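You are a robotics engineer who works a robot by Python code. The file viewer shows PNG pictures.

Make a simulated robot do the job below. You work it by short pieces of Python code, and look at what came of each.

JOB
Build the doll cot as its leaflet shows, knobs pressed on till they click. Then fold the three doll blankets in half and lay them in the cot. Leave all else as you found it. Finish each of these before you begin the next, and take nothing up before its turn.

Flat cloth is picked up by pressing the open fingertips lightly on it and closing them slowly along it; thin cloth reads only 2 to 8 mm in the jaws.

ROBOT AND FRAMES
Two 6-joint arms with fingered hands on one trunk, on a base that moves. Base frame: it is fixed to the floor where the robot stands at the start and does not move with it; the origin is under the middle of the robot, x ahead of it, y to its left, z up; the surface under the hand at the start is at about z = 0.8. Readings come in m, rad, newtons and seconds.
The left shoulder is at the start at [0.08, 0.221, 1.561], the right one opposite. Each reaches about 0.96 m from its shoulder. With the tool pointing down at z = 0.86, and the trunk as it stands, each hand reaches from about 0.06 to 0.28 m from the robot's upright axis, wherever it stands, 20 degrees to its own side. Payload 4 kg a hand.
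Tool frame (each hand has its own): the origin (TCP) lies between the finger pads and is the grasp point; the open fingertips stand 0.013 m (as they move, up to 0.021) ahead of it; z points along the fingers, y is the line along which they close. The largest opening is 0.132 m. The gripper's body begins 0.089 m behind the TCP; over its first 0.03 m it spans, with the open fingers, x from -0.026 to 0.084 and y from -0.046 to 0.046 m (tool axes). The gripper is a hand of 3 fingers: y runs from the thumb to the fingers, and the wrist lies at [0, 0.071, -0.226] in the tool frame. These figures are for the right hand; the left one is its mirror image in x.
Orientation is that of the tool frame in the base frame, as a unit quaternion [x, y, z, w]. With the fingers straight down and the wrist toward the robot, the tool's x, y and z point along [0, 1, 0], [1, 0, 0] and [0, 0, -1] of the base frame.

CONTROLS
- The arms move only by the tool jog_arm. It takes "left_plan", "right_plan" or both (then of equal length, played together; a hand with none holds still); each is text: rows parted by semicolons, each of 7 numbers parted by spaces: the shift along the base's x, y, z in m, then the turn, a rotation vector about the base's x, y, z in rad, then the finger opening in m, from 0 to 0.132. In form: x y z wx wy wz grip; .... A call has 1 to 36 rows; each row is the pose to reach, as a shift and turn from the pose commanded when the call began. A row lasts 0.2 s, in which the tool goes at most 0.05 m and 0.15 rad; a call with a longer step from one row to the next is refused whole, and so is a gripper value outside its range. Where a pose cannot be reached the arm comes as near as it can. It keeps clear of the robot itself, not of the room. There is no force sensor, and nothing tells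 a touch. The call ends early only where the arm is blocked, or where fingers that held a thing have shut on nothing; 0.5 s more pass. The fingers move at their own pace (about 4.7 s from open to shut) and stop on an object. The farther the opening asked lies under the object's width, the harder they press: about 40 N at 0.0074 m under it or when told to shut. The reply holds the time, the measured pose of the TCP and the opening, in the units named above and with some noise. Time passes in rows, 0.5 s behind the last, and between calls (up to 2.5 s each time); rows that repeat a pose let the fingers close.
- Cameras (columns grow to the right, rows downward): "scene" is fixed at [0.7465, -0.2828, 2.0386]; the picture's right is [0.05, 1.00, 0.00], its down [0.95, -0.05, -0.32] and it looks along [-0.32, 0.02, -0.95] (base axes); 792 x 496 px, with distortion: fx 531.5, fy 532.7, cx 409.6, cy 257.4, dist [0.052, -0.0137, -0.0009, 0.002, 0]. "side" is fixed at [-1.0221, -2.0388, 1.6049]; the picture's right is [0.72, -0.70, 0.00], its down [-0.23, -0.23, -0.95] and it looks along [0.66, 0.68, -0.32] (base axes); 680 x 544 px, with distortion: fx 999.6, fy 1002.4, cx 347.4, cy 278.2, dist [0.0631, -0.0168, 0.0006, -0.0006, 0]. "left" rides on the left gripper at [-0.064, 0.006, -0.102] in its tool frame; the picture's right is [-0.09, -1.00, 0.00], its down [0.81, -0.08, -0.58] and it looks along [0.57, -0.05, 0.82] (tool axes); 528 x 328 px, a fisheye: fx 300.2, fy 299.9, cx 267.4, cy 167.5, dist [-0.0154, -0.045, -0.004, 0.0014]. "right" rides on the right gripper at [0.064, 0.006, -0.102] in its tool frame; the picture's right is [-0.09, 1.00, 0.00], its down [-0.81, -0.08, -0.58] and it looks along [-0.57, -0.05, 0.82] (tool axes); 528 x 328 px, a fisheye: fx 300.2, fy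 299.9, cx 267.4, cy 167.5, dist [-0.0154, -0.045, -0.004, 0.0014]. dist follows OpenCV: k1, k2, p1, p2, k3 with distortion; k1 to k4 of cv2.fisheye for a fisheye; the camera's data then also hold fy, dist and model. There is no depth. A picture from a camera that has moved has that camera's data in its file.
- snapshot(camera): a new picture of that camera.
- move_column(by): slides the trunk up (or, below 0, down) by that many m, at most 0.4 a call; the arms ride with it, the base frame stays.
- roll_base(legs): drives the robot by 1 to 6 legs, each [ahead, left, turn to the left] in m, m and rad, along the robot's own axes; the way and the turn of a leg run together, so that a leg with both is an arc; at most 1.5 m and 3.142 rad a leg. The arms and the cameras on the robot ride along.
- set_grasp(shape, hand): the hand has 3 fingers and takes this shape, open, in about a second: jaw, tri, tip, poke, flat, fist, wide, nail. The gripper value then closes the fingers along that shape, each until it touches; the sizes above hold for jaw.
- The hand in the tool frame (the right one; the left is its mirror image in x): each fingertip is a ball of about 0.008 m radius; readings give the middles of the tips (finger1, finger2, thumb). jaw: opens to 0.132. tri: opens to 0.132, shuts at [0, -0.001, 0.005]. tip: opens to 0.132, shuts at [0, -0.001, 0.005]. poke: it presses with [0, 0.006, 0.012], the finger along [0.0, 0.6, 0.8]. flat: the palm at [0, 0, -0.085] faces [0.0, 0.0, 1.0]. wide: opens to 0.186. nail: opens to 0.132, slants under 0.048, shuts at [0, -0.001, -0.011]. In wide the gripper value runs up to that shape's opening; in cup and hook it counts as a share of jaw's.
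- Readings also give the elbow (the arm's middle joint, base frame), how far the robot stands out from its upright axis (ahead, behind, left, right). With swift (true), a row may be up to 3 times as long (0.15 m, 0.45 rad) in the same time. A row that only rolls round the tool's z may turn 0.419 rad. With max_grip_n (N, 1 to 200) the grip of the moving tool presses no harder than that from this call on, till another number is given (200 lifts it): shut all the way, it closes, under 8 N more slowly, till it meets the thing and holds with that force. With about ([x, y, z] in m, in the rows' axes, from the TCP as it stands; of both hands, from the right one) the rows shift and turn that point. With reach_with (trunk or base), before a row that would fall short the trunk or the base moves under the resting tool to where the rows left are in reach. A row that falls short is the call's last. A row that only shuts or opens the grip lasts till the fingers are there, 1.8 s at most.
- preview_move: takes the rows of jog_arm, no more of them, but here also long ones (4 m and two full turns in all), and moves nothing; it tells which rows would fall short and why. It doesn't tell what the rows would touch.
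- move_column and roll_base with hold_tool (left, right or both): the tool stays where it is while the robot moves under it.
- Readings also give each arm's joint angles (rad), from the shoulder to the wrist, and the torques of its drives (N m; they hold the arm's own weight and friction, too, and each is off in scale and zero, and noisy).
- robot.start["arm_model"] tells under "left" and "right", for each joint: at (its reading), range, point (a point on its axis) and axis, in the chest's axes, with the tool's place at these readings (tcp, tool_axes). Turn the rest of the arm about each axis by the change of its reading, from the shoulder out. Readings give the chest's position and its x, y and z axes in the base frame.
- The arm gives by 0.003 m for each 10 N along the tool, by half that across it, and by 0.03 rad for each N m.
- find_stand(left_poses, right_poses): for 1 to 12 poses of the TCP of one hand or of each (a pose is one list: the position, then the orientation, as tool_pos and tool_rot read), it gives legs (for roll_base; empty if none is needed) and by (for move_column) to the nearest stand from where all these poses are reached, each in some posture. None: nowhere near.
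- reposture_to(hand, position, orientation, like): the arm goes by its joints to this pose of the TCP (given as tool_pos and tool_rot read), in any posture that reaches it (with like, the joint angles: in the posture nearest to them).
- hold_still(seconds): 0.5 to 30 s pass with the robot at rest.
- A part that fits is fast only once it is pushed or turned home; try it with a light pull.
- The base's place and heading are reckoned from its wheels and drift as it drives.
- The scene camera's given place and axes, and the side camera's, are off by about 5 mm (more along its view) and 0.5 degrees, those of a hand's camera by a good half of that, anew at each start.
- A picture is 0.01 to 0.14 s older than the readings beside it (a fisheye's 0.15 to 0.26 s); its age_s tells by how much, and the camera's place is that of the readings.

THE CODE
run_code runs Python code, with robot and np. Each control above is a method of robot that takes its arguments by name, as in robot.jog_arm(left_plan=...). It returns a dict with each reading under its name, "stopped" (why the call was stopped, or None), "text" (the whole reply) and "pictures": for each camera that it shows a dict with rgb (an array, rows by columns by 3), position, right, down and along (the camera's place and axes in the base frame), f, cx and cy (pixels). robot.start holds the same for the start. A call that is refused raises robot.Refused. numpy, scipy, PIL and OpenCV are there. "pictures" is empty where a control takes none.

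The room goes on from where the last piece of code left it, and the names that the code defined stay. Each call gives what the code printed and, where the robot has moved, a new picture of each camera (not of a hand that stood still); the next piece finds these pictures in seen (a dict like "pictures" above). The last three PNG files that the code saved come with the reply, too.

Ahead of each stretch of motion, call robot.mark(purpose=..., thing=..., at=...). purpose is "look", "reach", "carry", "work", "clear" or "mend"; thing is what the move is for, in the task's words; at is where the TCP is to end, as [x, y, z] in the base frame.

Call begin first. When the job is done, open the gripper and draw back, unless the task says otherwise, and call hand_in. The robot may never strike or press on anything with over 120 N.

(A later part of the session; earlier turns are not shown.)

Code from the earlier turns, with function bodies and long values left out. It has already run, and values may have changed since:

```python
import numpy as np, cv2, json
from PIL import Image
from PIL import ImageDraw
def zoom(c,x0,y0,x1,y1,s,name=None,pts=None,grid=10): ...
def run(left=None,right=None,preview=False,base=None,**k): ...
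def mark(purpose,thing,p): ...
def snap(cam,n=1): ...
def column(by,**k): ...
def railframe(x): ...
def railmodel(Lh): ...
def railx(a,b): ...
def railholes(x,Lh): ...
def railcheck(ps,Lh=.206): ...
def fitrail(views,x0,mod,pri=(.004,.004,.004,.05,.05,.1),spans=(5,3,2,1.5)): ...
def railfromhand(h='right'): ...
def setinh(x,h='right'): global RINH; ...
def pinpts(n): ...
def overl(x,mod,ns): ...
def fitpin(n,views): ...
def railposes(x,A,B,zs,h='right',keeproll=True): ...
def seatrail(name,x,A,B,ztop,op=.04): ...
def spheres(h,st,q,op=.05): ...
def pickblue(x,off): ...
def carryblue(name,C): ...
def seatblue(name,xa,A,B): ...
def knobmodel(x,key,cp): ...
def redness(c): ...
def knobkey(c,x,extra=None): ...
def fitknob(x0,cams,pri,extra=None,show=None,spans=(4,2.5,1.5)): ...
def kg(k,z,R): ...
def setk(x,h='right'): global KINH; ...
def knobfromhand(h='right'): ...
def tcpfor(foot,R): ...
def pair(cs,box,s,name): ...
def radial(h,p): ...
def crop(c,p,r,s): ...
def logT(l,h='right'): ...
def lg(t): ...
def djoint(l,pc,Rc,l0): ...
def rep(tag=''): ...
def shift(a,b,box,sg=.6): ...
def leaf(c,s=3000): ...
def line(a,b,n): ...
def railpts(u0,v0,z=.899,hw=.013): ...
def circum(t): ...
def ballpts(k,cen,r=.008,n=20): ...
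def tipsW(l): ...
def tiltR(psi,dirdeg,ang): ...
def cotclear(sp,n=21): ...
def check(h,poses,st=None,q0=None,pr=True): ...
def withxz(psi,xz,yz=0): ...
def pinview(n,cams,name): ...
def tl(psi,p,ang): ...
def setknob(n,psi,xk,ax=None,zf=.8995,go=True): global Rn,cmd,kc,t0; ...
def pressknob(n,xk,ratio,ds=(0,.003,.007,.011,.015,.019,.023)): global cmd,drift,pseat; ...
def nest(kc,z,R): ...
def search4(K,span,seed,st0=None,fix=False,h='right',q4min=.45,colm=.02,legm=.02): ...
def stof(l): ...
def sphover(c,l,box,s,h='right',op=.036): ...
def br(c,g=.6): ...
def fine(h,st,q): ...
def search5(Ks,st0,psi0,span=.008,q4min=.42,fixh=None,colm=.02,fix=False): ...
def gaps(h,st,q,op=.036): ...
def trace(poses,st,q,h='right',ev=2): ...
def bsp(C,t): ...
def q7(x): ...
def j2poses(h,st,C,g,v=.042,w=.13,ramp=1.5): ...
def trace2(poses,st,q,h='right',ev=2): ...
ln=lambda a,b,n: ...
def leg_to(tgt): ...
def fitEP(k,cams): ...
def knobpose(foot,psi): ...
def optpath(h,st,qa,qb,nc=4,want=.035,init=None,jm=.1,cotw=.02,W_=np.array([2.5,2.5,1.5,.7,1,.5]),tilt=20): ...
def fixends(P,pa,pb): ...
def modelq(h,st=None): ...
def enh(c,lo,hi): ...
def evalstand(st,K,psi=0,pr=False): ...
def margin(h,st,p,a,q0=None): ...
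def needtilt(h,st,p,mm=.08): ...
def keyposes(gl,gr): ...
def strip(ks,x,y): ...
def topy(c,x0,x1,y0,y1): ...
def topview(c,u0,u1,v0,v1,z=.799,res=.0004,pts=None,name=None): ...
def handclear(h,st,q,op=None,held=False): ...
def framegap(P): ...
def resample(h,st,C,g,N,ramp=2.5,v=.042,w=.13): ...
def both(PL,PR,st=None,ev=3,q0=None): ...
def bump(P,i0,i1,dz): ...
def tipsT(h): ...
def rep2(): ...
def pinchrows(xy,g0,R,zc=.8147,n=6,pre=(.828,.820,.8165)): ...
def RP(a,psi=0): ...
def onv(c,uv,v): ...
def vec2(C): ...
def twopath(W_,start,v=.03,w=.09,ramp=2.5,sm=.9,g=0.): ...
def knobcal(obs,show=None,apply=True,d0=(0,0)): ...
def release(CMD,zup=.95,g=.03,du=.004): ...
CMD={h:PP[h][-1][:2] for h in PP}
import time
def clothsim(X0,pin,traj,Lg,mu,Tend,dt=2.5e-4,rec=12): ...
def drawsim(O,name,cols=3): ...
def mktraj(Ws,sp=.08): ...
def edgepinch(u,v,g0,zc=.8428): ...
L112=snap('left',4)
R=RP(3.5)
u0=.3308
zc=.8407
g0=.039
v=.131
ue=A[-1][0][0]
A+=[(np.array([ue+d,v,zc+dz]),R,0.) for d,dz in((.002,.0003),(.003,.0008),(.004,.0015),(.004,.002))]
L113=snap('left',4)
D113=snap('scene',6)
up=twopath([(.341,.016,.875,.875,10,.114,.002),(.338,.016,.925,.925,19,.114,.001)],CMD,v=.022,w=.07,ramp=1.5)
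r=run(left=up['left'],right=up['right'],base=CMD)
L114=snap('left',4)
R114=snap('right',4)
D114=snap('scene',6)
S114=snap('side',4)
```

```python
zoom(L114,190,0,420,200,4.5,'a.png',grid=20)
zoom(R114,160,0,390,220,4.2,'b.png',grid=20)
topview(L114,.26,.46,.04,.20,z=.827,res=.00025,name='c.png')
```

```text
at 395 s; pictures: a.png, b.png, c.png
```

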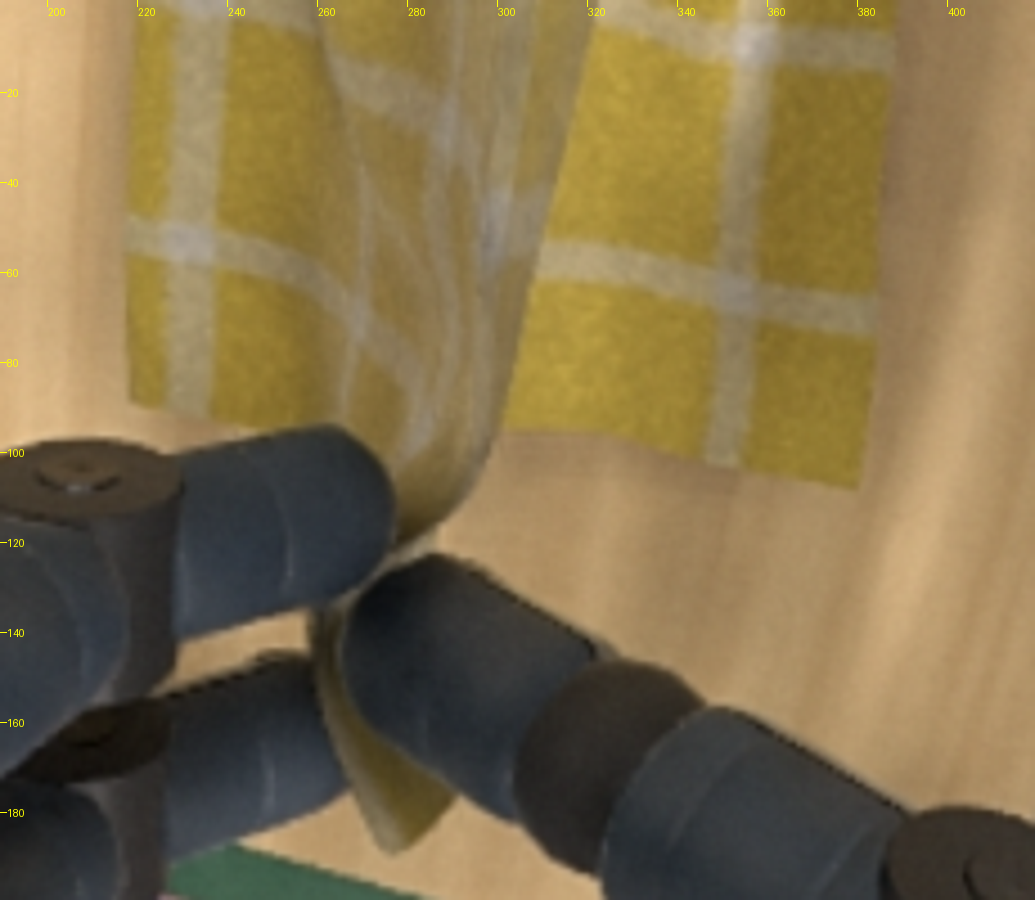

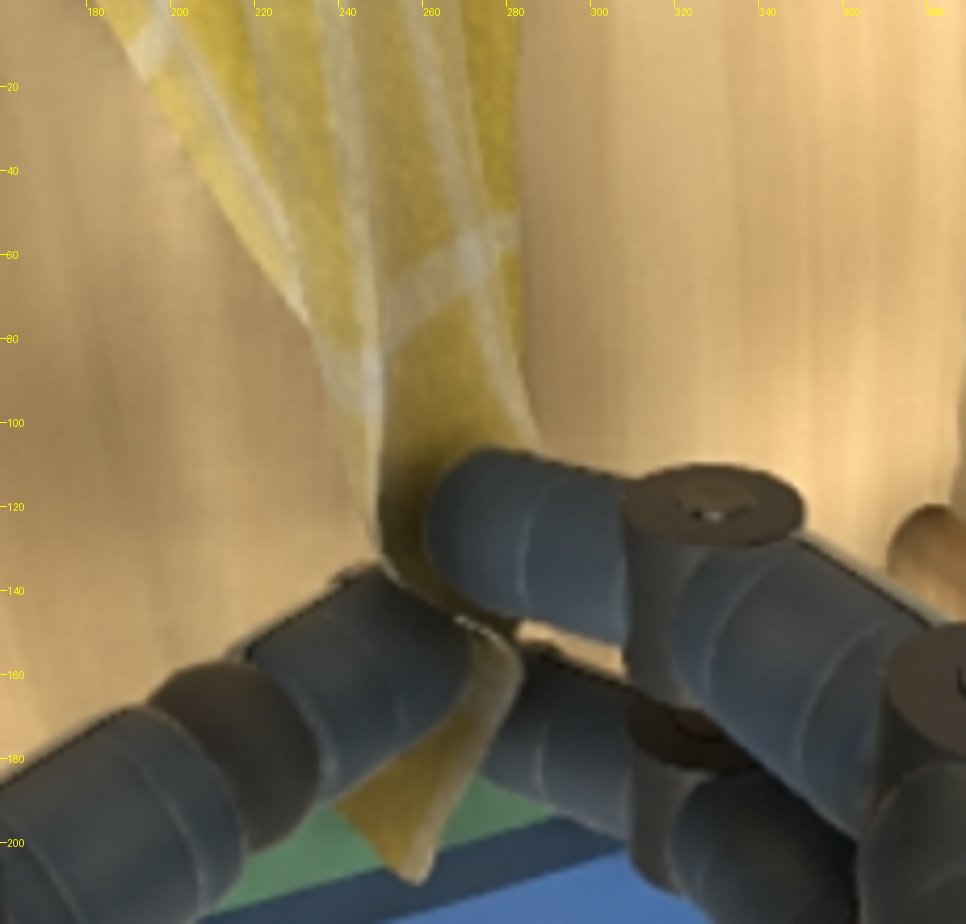

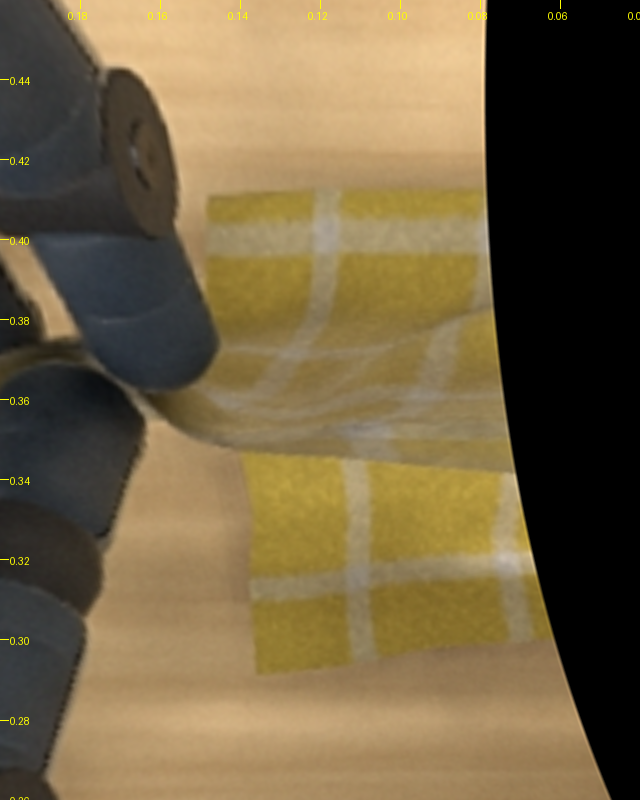

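```python
up=twopath([(.365,.016,.970,.958,27,.113,0),(.42,.016,.990,.966,32,.112,0)],CMD,v=.022,w=.07,ramp=1.5)
q=both(up['left'],up['right'],ev=2)
mark('mend','yellow doll blanket',up['left'][-1][0])
r=run(left=up['left'],right=up['right'],base=CMD)
for h in up: CMD[h]=up[h][-1][:2]
print(r['stopped'])
L115=snap('left',4);R115=snap('right',4);D115=snap('scene',6);S115=snap('side',4)
topview(D115,.18,.56,-.24,.28,z=.83,res=.0005,name='c.png')
zoom(S115,120,190,310,310,5,'b.png',grid=0)
topview(L115,.24,.48,.0,.20,z=.827,res=.0003,name='a.png')
```

```text
0 | [0.342 0.13  0.931] psi 0.0 xz 0.0 yz 20.0 m0.12 q4 1.83 fr 0.055 | [ 0.341 -0.098  0.929] psi 0.0 xz 0.0 yz 20.0 m0.13 q4 1.84 fr 0.046 aa 0.058
 2 | [0.364 0.129 0.962] psi 0.0 xz 0.0 yz 25.6 m0.13 q4 1.92 fr 0.075 | [ 0.363 -0.097  0.951] psi 0.0 xz 0.0 yz 25.6 m0.16 q4 1.90 fr 0.062 aa 0.057
 4 | [0.396 0.128 0.981] psi 0.0 xz 0.0 yz 29.7 m0.14 q4 1.93 fr 0.091 | [ 0.396 -0.096  0.962] psi 0.0 xz 0.0 yz 29.7 m0.20 q4 1.89 fr 0.071 aa 0.057
 6 | [0.42  0.128 0.99 ] psi 0.0 xz 0.0 yz 32.0 m0.15 q4 1.92 fr 0.087 | [ 0.42  -0.096  0.966] psi 0.0 xz 0.0 yz 32.0 m0.22 q4 1.86 fr 0.066 aa 0.057
{'aa': 0.057, 'frame': 0.046, 'leaf': 0.243, 'm': 0.123, 'e': 0.0}
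t 396.5 stand [-0.0014  0.0227 -0.0019  1.5781]
  left [0.4194 0.1258 0.9901] psi -0.2 xz 0.2 yz 31.8 op 0.0081 q [-0.394 -0.202  1.93   0.054 -1.862  0.407]
  right [ 0.4198 -0.0978  0.9656] psi 0.1 xz -0.0 yz 31.9 op 0.0068 q [-0.342 -0.218  1.873  0.049 -1.789  0.347]
None
at 397 s; pictures: scene, right, left, side, c.png, b.png, a.png
```

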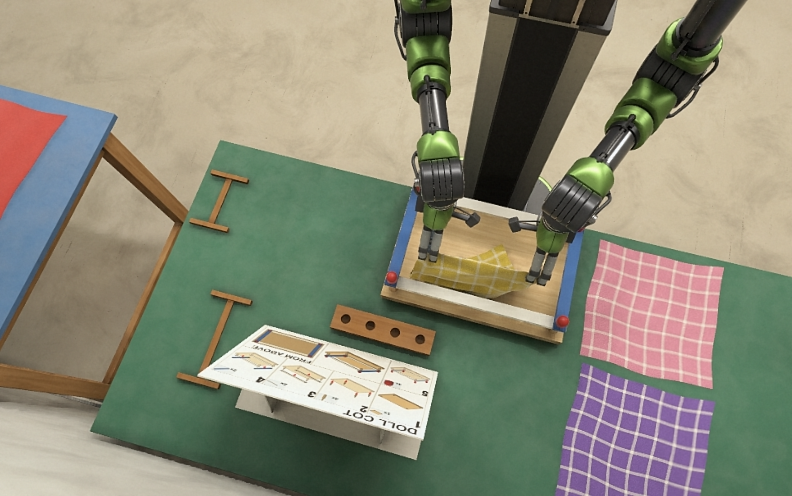

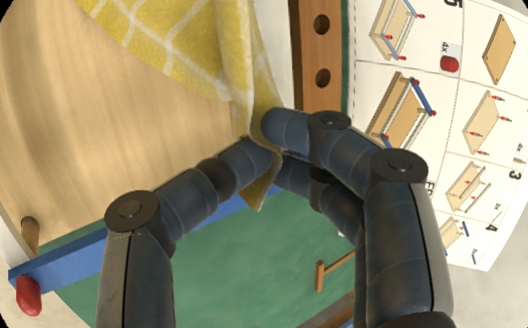

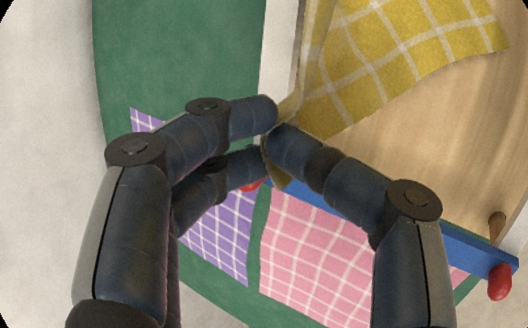

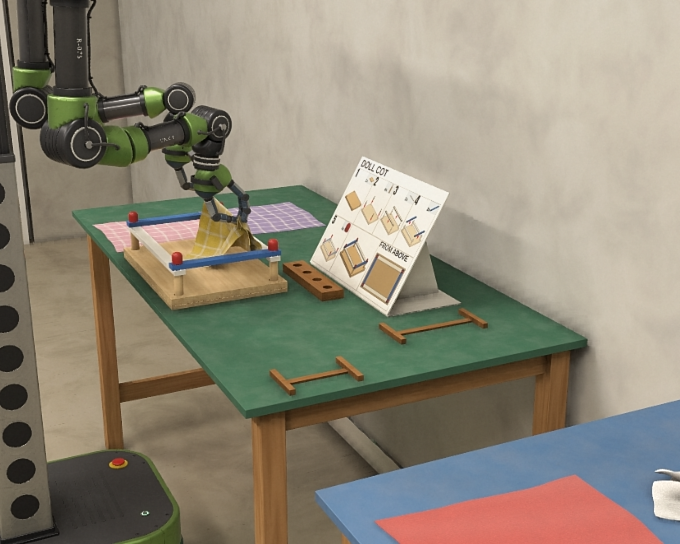

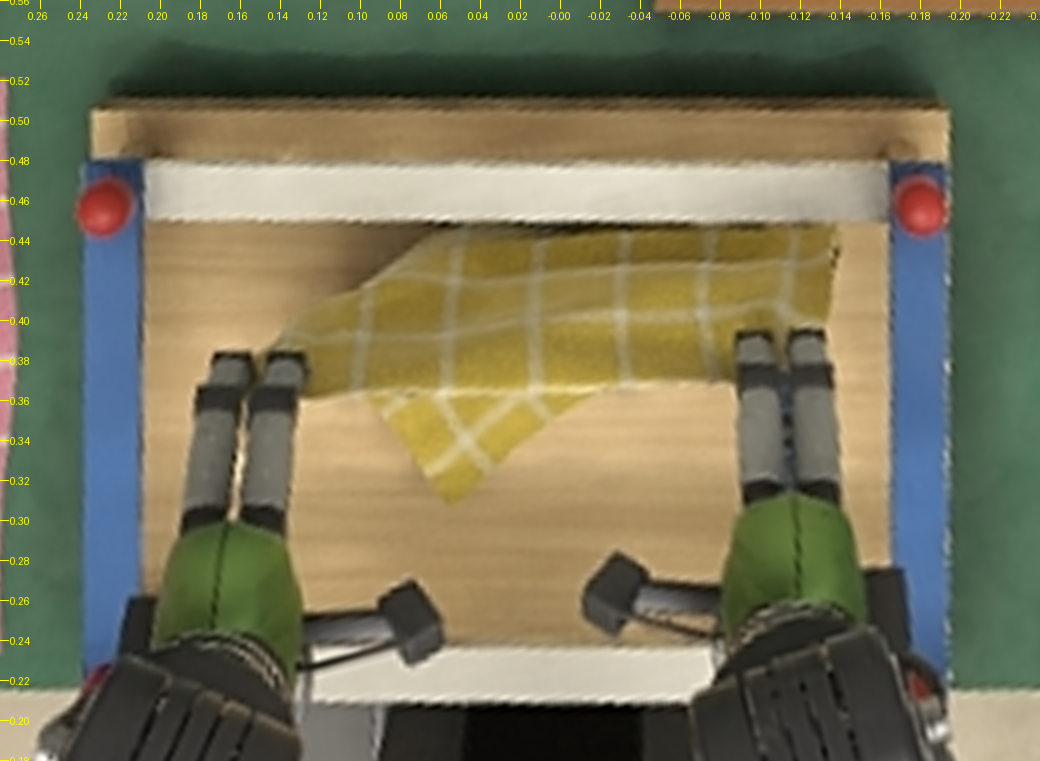

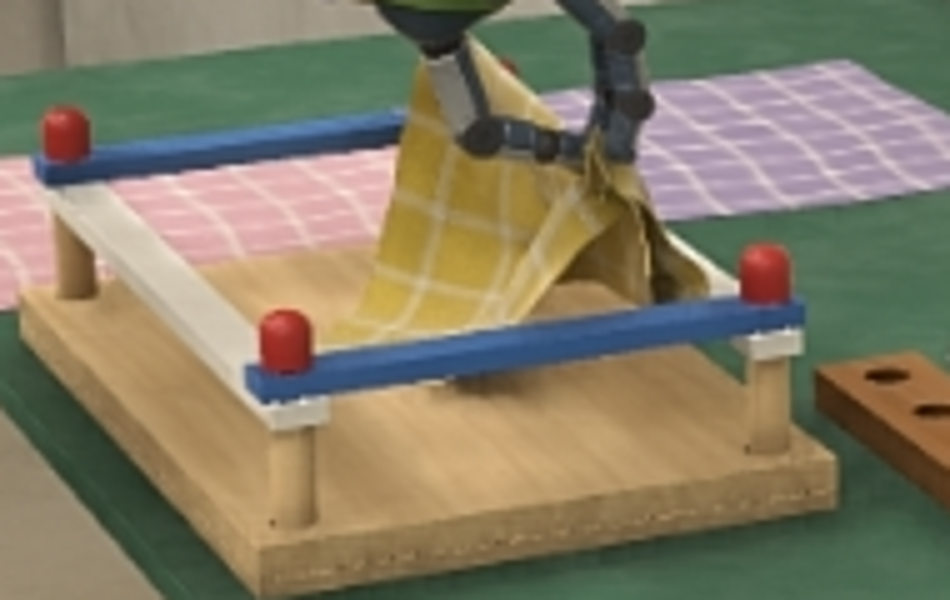

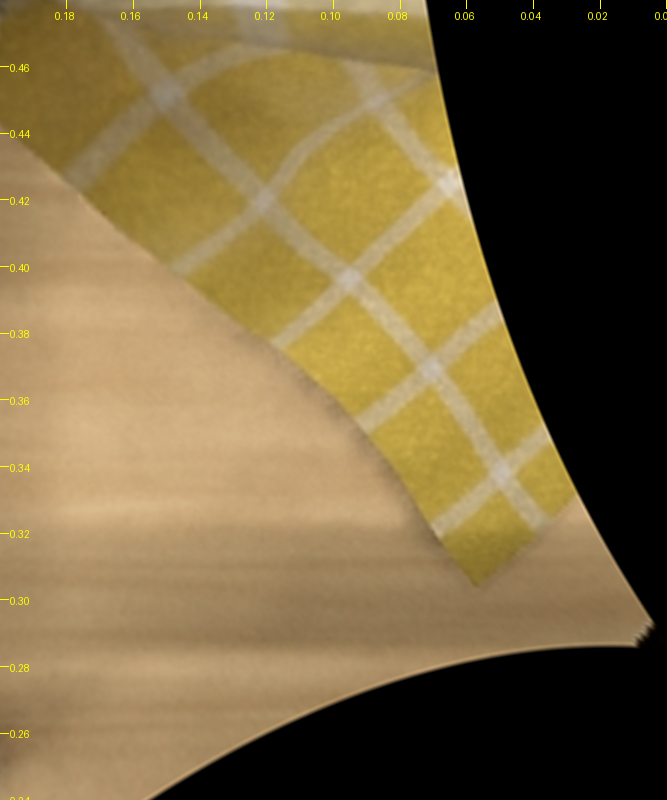

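```python
NC=13;LC=.293/12
def mkmesh(flip=False):
    I=np.arange(NC*NC).reshape(NC,NC);tris=[]
    for i in range(NC-1):
        for j in range(NC-1):
            a,b,c,d=I[i,j],I[i,j+1],I[i+1,j+1],I[i+1,j]
            tris+=[(a,b,d),(b,c,d)] if flip else [(a,b,c),(a,c,d)]
    X=np.c_[np.repeat(np.arange(NC),NC)*LC,np.tile(np.arange(NC),NC)*LC];E={}
    for t in tris:
        for k in range(3): E.setdefault(tuple(sorted((t[k],t[(k+1)%3]))),[]).append(t[(k+2)%3])
    K=np.zeros((NC*NC,)*2);cot=lambda p,q:(p@q)/abs(p[0]*q[1]-p[1]*q[0])
    for(a,b),o in E.items():
        if len(o)==2:
            c,d=o;e0=X[b]-X[a];c01=cot(e0,X[c]-X[a]);c02=cot(e0,X[d]-X[a]);c03=cot(-e0,X[c]-X[b]);c04=cot(-e0,X[d]-X[b])
            k=np.array([c03+c04,c01+c02,-c01-c03,-c02-c04]);ix=[a,b,c,d];K[np.ix_(ix,ix)]+=np.outer(k,k)/LC**2
    ed=np.array(list(E));Dm=np.zeros((len(ed),NC*NC));Dm[np.arange(len(ed)),ed[:,0]]=-1;Dm[np.arange(len(ed)),ed[:,1]]=1
    import scipy.sparse as sps
    return dict(tris=np.array(tris),ed=ed,L0=np.linalg.norm(X[ed[:,0]]-X[ed[:,1]],axis=1),K=sps.csr_matrix(K),D=sps.csr_matrix(Dm),DT=sps.csr_matrix(Dm.T))
MESH=[mkmesh(False),mkmesh(True)]
BOX=[(np.array([u,.02,.881]),np.array([.0135,.207,.0065])) for u in(.2485,.479)]+[(np.array([.364,v,.893]),np.array([.131,.013,.006])) for v in(-.170,.2106)]
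def sim3(X0,pins,Tend,Lg,mu,mesh=0,dt=4e-4,rec=6,floor=.8274):
    "X0 (n,B,3); pins(t)->(idx, pos) or None"
    M=MESH[mesh];X=X0.copy();V=np.zeros_like(X);n,B,_=X.shape;G=9.81;kb=(Lg**3*G/LC**2)[None,:,None];anc=X[...,:2].copy();N=int(Tend/dt);out=[]
    for it in range(N):
        d=(M['D']@X.reshape(n,-1)).reshape(-1,B,3);dv=(M['D']@V.reshape(n,-1)).reshape(-1,B,3);L=np.sqrt((d*d).sum(-1));e=d/L[...,None]
        f=e*(4e5*(L-M['L0'][:,None])+100*(dv*e).sum(-1))[...,None]
        F=-(M['DT']@f.reshape(len(f),-1)).reshape(n,B,3)-kb*(M['K']@X.reshape(n,-1)).reshape(n,B,3)-10*V;F[...,2]-=G
        z=X[...,2]-floor;Nn=np.maximum(0,-1e5*z-200*V[...,2])*(z<0);F[...,2]+=Nn
        ft=-2e5*(X[...,:2]-anc);m=np.sqrt((ft*ft).sum(-1))+1e-9;ft*=np.minimum(1,mu[None]*Nn/m)[...,None];anc=X[...,:2]+ft/2e5;F[...,:2]+=ft
        if it%2==0:
            FB=0
            for c,hh in BOX:
                r=X-c;r=r-np.clip(r,-hh,hh);dd=np.sqrt((r*r).sum(-1))+1e-9
                if dd.min()<.006: FB=FB+r*(np.maximum(0,.006-dd)*4e4/dd)[...,None]
        F+=FB
        p=pins(it*dt)
        if p is not None: F[p[0]]+=p[2][:,None,None]*(p[1][:,None]-X[p[0]])-60*V[p[0]]
        V+=F*dt;X+=V*dt
        if (it+1)%(N//rec)==0: out.append(X.copy())
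    out[-1]=X.copy();return np.array(out)
def handpins(Ws,sp=.12,rel=None,both_r=True):
    "Ws rows: uL vL zL uR vR zR pitch"
    Ws=np.array(Ws,float);s=np.r_[0,np.cumsum(np.maximum(np.maximum(np.linalg.norm(np.diff(Ws[:,:3],axis=0),axis=1),np.linalg.norm(np.diff(Ws[:,3:6],axis=0),axis=1)),.005))]/sp
    ix=np.array([1*NC+1,0*NC+1,2*NC+1,1*NC+11,0*NC+11,2*NC+11]+([11*NC+11,12*NC+11,10*NC+11] if both_r else []));kk=np.array([3e5,1e4,1e4]*(len(ix)//3))
    tt=np.arange(0,s[-1]+.02,.004);Y=np.stack([np.interp(tt,s,Ws[:,i]) for i in range(7)],1);a=np.radians(Y[:,6]);zt=np.c_[np.sin(a),0*a,-np.cos(a)];yt=np.c_[np.cos(a),0*a,np.sin(a)];PP=[]
    for p in[Y[:,:3],Y[:,3:6]]+([Y[:,3:6]] if both_r else []):
        ap=p-zt*.011;PP+=[ap,ap+zt*.0235-yt*.006,ap+zt*.0235+yt*.006]
    PP=np.stack(PP,1)
    def f(t):
        if rel is not None and t>s[-1]+rel: return None
        x=min(t/.004,len(tt)-1.001);i=int(x);return ix,PP[i]+(PP[i+1]-PP[i])*(x-i),kk
    return f,s[-1]
def draw3(O,name,lab=None):
    "columns: times, rows: variants; top view and side view"
    nt,n,B,_=O.shape;w,h=260,330;im=Image.new('RGB',(w*nt,h*B),'white');d=ImageDraw.Draw(im)
    for k in range(nt):
        for b in range(B):
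            X=O[k,:,b].reshape(NC,NC,3);ft=lambda p:(w*k+(.21-p[1])*640,h*b+(.50-p[0])*640+8);fs=lambda p:(w*k+(p[0]-.22)*700+30,h*b+325-(p[2]-.824)*700)
            d.rectangle([ft((.465,.198)),ft((.261,-.157))],outline='gray')
            for u in(.2485,.479): d.rectangle([fs((u-.0135,0,.887)),fs((u+.0135,0,.875))],outline='gray')
            for i in list(range(NC))[::-1]:
                col=(220,0,0) if i<6 else(0,160,0) if i==6 else(0,0,255);d.line([ft(p) for p in X[i]],fill=col,width=2 if i in(0,6,12) else 1)
            for j in(0,6,12): d.line([ft(p) for p in X[:,j]],fill='black');d.line([fs(p) for p in X[:,j]],fill={0:'magenta',6:'gray',12:'teal'}[j],width=2)
            d.text((w*k+3,h*b+170),'BL %s gap %.3f %.3f'%(X[12,0,:2].round(3),np.linalg.norm(X[0,0]-X[12,0]),np.linalg.norm(X[0,12]-X[12,12])),fill='black')
    im.save(name)
# start: as pinched
Lp=np.array([(.339,.832),(.346,.854),(.353,.833),(.372,.832),(.394,.836),(.414,.843),(.436,.846),(.452,.830)]+[(.452-.0244*k*.95,.828) for k in range(1,6)])
Rp=np.array([(.334,.832),(.341,.854),(.348,.833),(.370,.834),(.392,.838),(.405,.856),(.410,.835),(.432,.83),(.408,.828),(.383,.828),(.352,.829),(.341,.852),(.335,.829)])
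X0=np.zeros((NC,NC,3))
for j in range(NC): t=j/12;P=Lp*(1-t)+Rp*t;X0[:,j]=np.c_[P[:,0],np.full(NC,.154-j*.0238),P[:,1]]
Lg=np.array([.016,.022,.03,.022]);mu=np.array([.3,.3,.3,.7])
X0=np.repeat(X0.reshape(-1,1,3),4,1)
H=[(.345,.129,.843,.341,-.099,.844,3),(.345,.129,.843,.341,-.099,.844,3),(.342,.128,.875,.339,-.099,.875,10),(.339,.128,.925,.337,-.0996,.925,19)]
H2=[H[-1],(.365,.127,.97,.365,-.099,.958,27),(.4194,.126,.99,.42,-.098,.966,32)]
t0=time.time();f,Te=handpins(H[:2]);O0=sim3(X0,f,.6,Lg,mu,rec=1)
f,Te=handpins(H);O1=sim3(O0[-1],f,Te+.5,Lg,mu,rec=1);f,Te=handpins(H2);O2=sim3(O1[-1],f,Te+.8,Lg,mu,rec=1);print(time.time()-t0)
draw3(np.r_[O0,O1,O2],'a.png')
```

```text
2.062681198120117
at 397 s; pictures: a.png
```

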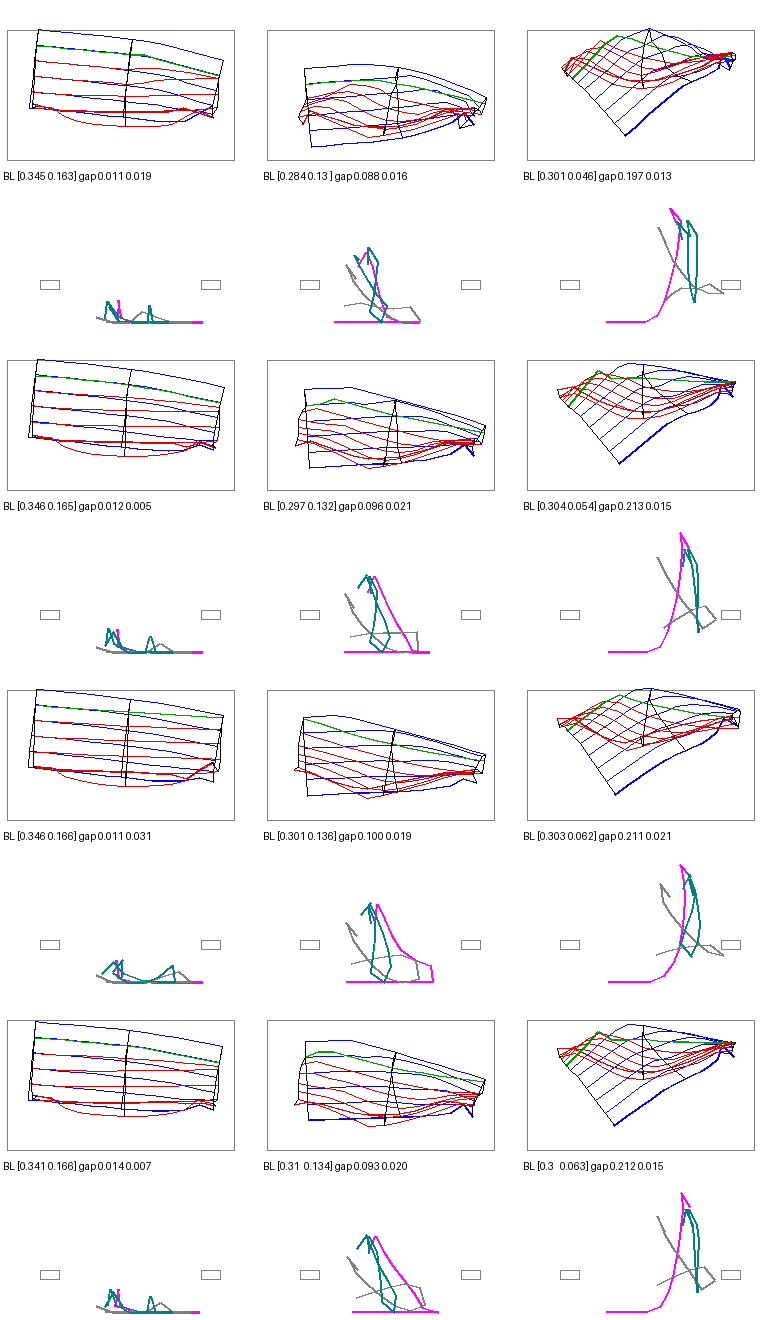

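```python
def wid(H): return [(a[0],a[1]+.004,a[2],a[3],a[4]-.011,a[5],a[6]) for a in H]
Lg=np.array([.018,.022,.027,.022]);mu=np.array([.3,.3,.3,.6])
X0=np.zeros((NC,NC,3))
for j in range(NC): t=j/12;P=Lp*(1-t)+Rp*t;X0[:,j]=np.c_[P[:,0],np.full(NC,.157-j*.0243),P[:,1]]
X0=np.repeat(X0.reshape(-1,1,3),4,1);XC={}
for m in(0,1):
    f,Te=handpins(wid(H[:2]));O0=sim3(X0,f,.6,Lg,mu,m,rec=1)
    f,Te=handpins(wid(H));O1=sim3(O0[-1],f,Te+.5,Lg,mu,m,rec=1);f,Te=handpins(wid(H2));O2=sim3(O1[-1],f,Te+.8,Lg,mu,m,rec=1);XC[m]=O2[-1]
    print(m,O1[-1,12*NC].round(3).tolist(),O2[-1,12*NC].round(3).tolist())
C0=H2[-1]
Hd=[C0,(.435,.126,.94,.43,-.099,.935,26),(.39,.128,.905,.39,-.099,.905,17),(.345,.128,.865,.345,-.099,.865,9),(.345,.128,.846,.345,-.099,.846,6)]
for m in(0,1):
    f,Te=handpins(wid(Hd),rel=.2);O=sim3(XC[m],f,Te+1,Lg,mu,m,rec=6);draw3(O,'ab'[m]+'.png')
```

```text
0 [[0.289, 0.116, 0.827], [0.297, 0.121, 0.827], [0.299, 0.124, 0.827], [0.307, 0.122, 0.827]] [[0.309, 0.045, 0.827], [0.311, 0.046, 0.827], [0.297, 0.049, 0.827], [0.305, 0.049, 0.827]]
1 [[0.302, 0.127, 0.827], [0.302, 0.129, 0.827], [0.3, 0.133, 0.827], [0.31, 0.131, 0.827]] [[0.3, 0.06, 0.827], [0.297, 0.061, 0.827], [0.295, 0.068, 0.827], [0.294, 0.062, 0.827]]
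at 397 s; pictures: a.png, b.png
```

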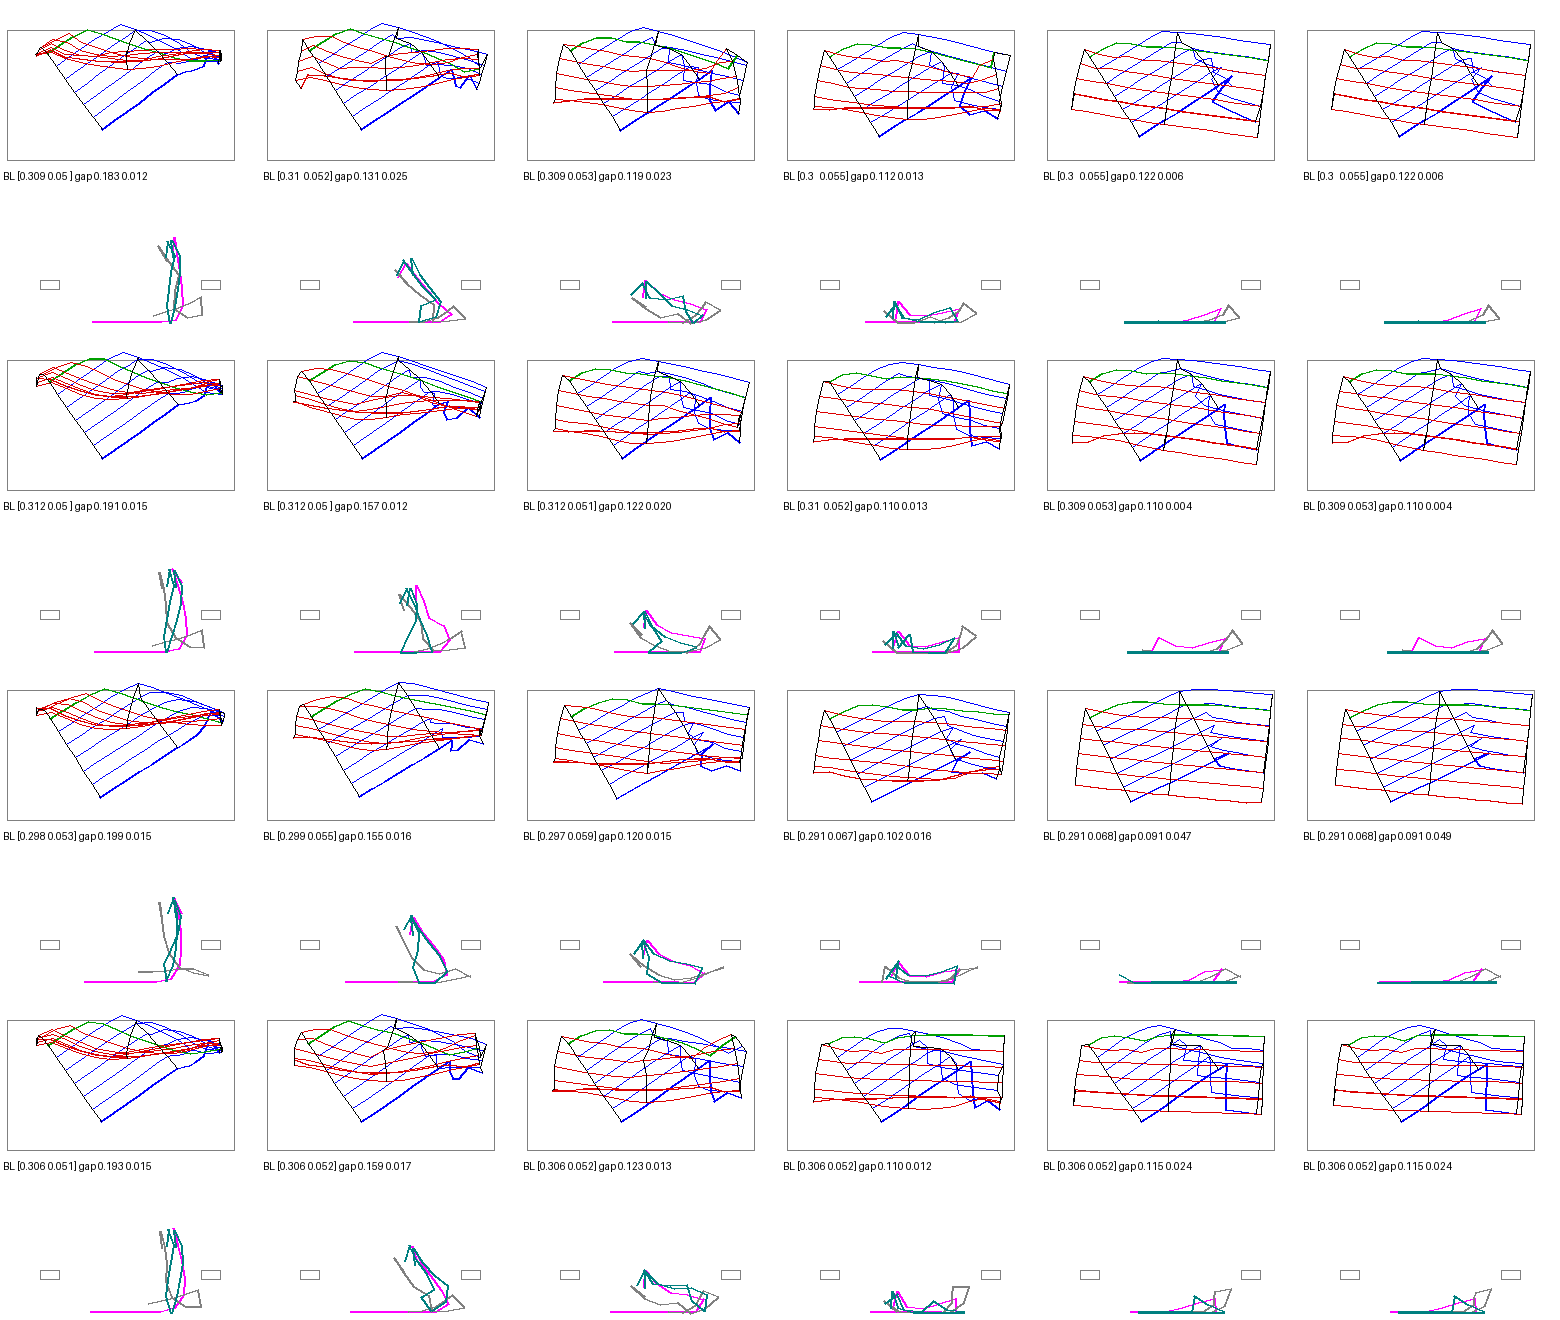

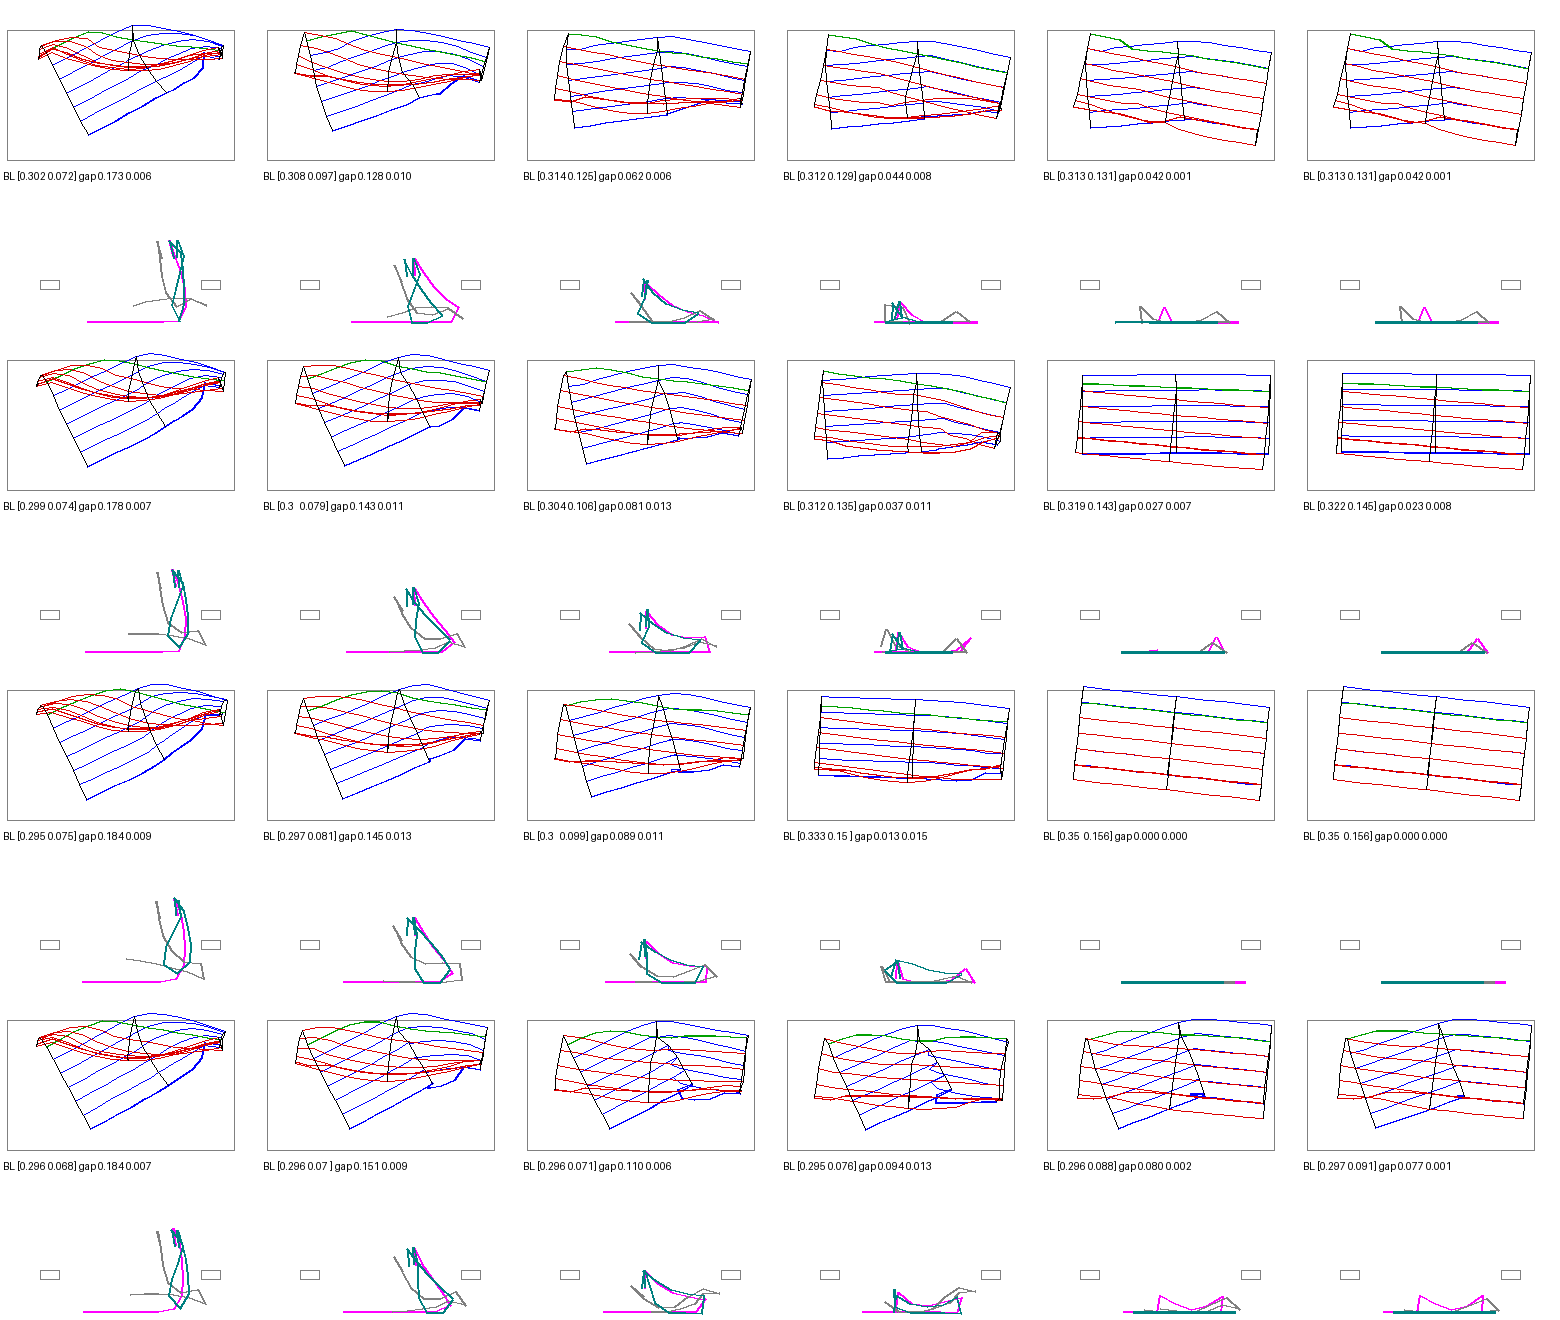

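```python
def sim3b(X0,Hs,Lg,mu,mesh,Tm=3.,Tr=.8,dt=4e-4,rec=1,floor=.8274,release=True):
    "each batch member has its own hand path Hs[b], run in Tm seconds"
    M=MESH[mesh];X=X0.copy().astype(np.float32);V=np.zeros_like(X);n,B,_=X.shape;G=9.81;kb=(Lg**3*G/LC**2)[None,:,None].astype(np.float32);anc=X[...,:2].copy();N=int((Tm+Tr)/dt);out=[];mu=mu.astype(np.float32)
    D,DT,K=[M[k].astype(np.float32) for k in('D','DT','K')];L0=M['L0'][:,None].astype(np.float32)
    NT=600;PP=[]
    for Hh in Hs:
        f,Te=handpins(Hh);PP.append([f(min(1,t/.93)*Te)[1] for t in np.linspace(0,1,NT)])
    ix,_,kk=f(0);PP=np.array(PP,np.float32).transpose(1,2,0,3);kk=kk[:,None,None].astype(np.float32);BX=[(c.astype(np.float32),hh.astype(np.float32)) for c,hh in BOX]
    for it in range(N):
        d=(D@X.reshape(n,-1)).reshape(-1,B,3);L=np.sqrt(np.einsum('ebk,ebk->eb',d,d))
        if it==0: Lp_=L
        f=d*((4e5*(L-L0)+100*(L-Lp_)/dt)/L)[...,None];Lp_=L
        F=-(DT@f.reshape(len(f),-1)).reshape(n,B,3)-kb*(K@X.reshape(n,-1)).reshape(n,B,3)-10*V;F[...,2]-=G
        z=X[...,2]-floor;Nn=np.maximum(0,-1e5*z-200*V[...,2])*(z<0);F[...,2]+=Nn
        ft=-2e5*(X[...,:2]-anc);m=np.hypot(ft[...,0],ft[...,1])+1e-9;ft*=np.minimum(1,mu[None]*Nn/m)[...,None];anc=X[...,:2]+ft/2e5;F[...,:2]+=ft
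        if it%20==0:
            act=[]
            for c,hh in BX:
                r=np.maximum(np.abs(X-c)-hh,0);w=np.nonzero(np.einsum('ebk,ebk->eb',r,r)<.011**2)
                if len(w[0]): act.append((c,hh,w))
        for c,hh,w in act:
            r=X[w]-c;r=r-np.clip(r,-hh,hh);dd=np.sqrt((r*r).sum(-1))+1e-9;F[w]+=r*(np.maximum(0,.006-dd)*4e4/dd)[...,None]
        t=it*dt/Tm
        if t<1 or not release:
            x=min(t*(NT-1),NT-1.001);i=int(x);F[ix]+=kk*(PP[i]+(PP[i+1]-PP[i])*np.float32(x-i)-X[ix])-60*V[ix]
        V+=F*dt;X+=V*dt
        if (it+1)%(N//rec)==0: out.append(X.copy())
    out[-1]=X.copy();return np.array(out)
def mism(X):
    Y=X.reshape(NC,NC,-1,3);d=np.linalg.norm((Y-Y[::-1])[...,:2],axis=-1);return d[:6].mean((0,1)),d[0,0],d[0,-1]
def P2(u,v,zl,zr,a,du=0): return (u+du,v+.113,zl,u-du,v-.113,zr,a)
cands={
 'shift.06':[C0,P2(.42,.075,.99,.966,32),P2(.43,.05,.945,.935,26),P2(.39,.02,.905,.905,17),P2(.345,.0,.865,.865,9),P2(.345,.0,.846,.846,6)],
 'shift.09':[C0,P2(.42,.105,.995,.97,32),P2(.43,.06,.95,.94,26),P2(.39,.02,.905,.905,17),P2(.345,.0,.865,.865,9),P2(.345,.0,.846,.846,6)],
 'Rhigh':[C0,P2(.42,.075,.99,.98,32),P2(.42,.055,.925,.96,26,-.0),P2(.39,.03,.885,.925,17,-.02),P2(.355,.0,.855,.88,9,-.015),P2(.345,.0,.846,.846,6)],
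 'Rlow':[C0,P2(.42,.085,.99,.966,32),P2(.43,.05,.975,.925,26),P2(.39,.02,.945,.88,17,.02),P2(.36,.0,.90,.85,9,.02),P2(.345,.0,.846,.846,6)],
 'Lout':[C0,P2(.42,.085,.99,.966,32),P2(.41,.05,.96,.935,26,.03),P2(.385,.02,.925,.895,17,.04),P2(.36,.0,.89,.855,9,.025),P2(.345,.0,.846,.846,6)],
 'Rout':[C0,P2(.42,.085,.99,.966,32),P2(.41,.05,.95,.94,26,-.03),P2(.385,.02,.90,.915,17,-.04),P2(.36,.0,.86,.885,9,-.025),P2(.345,.0,.846,.846,6)]}
t0=time.time();RES={}
for m in(0,1):
    ks=list(cands);Xb=np.concatenate([XC[m]]*len(ks),1);Hs=[wid(cands[k]) for k in ks for _ in range(4)]
    O=sim3b(Xb,Hs,np.tile(Lg,len(ks)),np.tile(mu,len(ks)),m,Tm=3.2,rec=6);RES[m]=O;a,b,c=mism(O[-1])
    for i,k in enumerate(ks): print(m,k,'mean',a[4*i:4*i+4].round(3),'L',b[4*i:4*i+4].round(3),'R',c[4*i:4*i+4].round(3))
print(time.time()-t0)
draw3(RES[0][:,:,1::4][:,:,:4],'a.png');draw3(RES[1][:,:,1::4][:,:,:4],'b.png')
```

```text
0 shift.06 mean [0.041 0.041 0.041 0.044] L [0.    0.    0.    0.037] R [0.    0.    0.    0.001]
0 shift.09 mean [0.041 0.041 0.041 0.041] L [0.    0.    0.    0.004] R [0.    0.    0.    0.016]
0 Rhigh mean [0.041 0.041 0.049 0.04 ] L [0.001 0.    0.049 0.051] R [0.001 0.    0.049 0.034]
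0 Rlow mean [0.044 0.008 0.008 0.041] L [0.014 0.    0.    0.015] R [0.02  0.    0.    0.024]
0 Lout mean [0.031 0.026 0.022 0.026] L [0.009 0.    0.01  0.024] R [0.055 0.069 0.01  0.022]
0 Rout mean [0.041 0.041 0.041 0.043] L [0.    0.    0.001 0.031] R [0.001 0.    0.001 0.   ]
1 shift.06 mean [0.022 0.041 0.049 0.036] L [0.048 0.001 0.049 0.023] R [0.018 0.001 0.049 0.008]
1 shift.09 mean [0.037 0.041 0.049 0.037] L [0.017 0.001 0.049 0.018] R [0.005 0.001 0.049 0.006]
1 Rhigh mean [0.032 0.041 0.041 0.037] L [0.041 0.    0.    0.02 ] R [0.007 0.    0.    0.007]
1 Rlow mean [0.016 0.008 0.    0.008] L [0.    0.049 0.    0.03 ] R [0.    0.049 0.    0.031]
1 Lout mean [0.022 0.016 0.049 0.024] L [0.029 0.    0.049 0.038] R [0.027 0.    0.049 0.022]
1 Rout mean [0.03  0.041 0.042 0.041] L [0.006 0.    0.006 0.   ] R [0.026 0.    0.001 0.   ]
6.433669805526733
at 397 s; pictures: a.png, b.png
```

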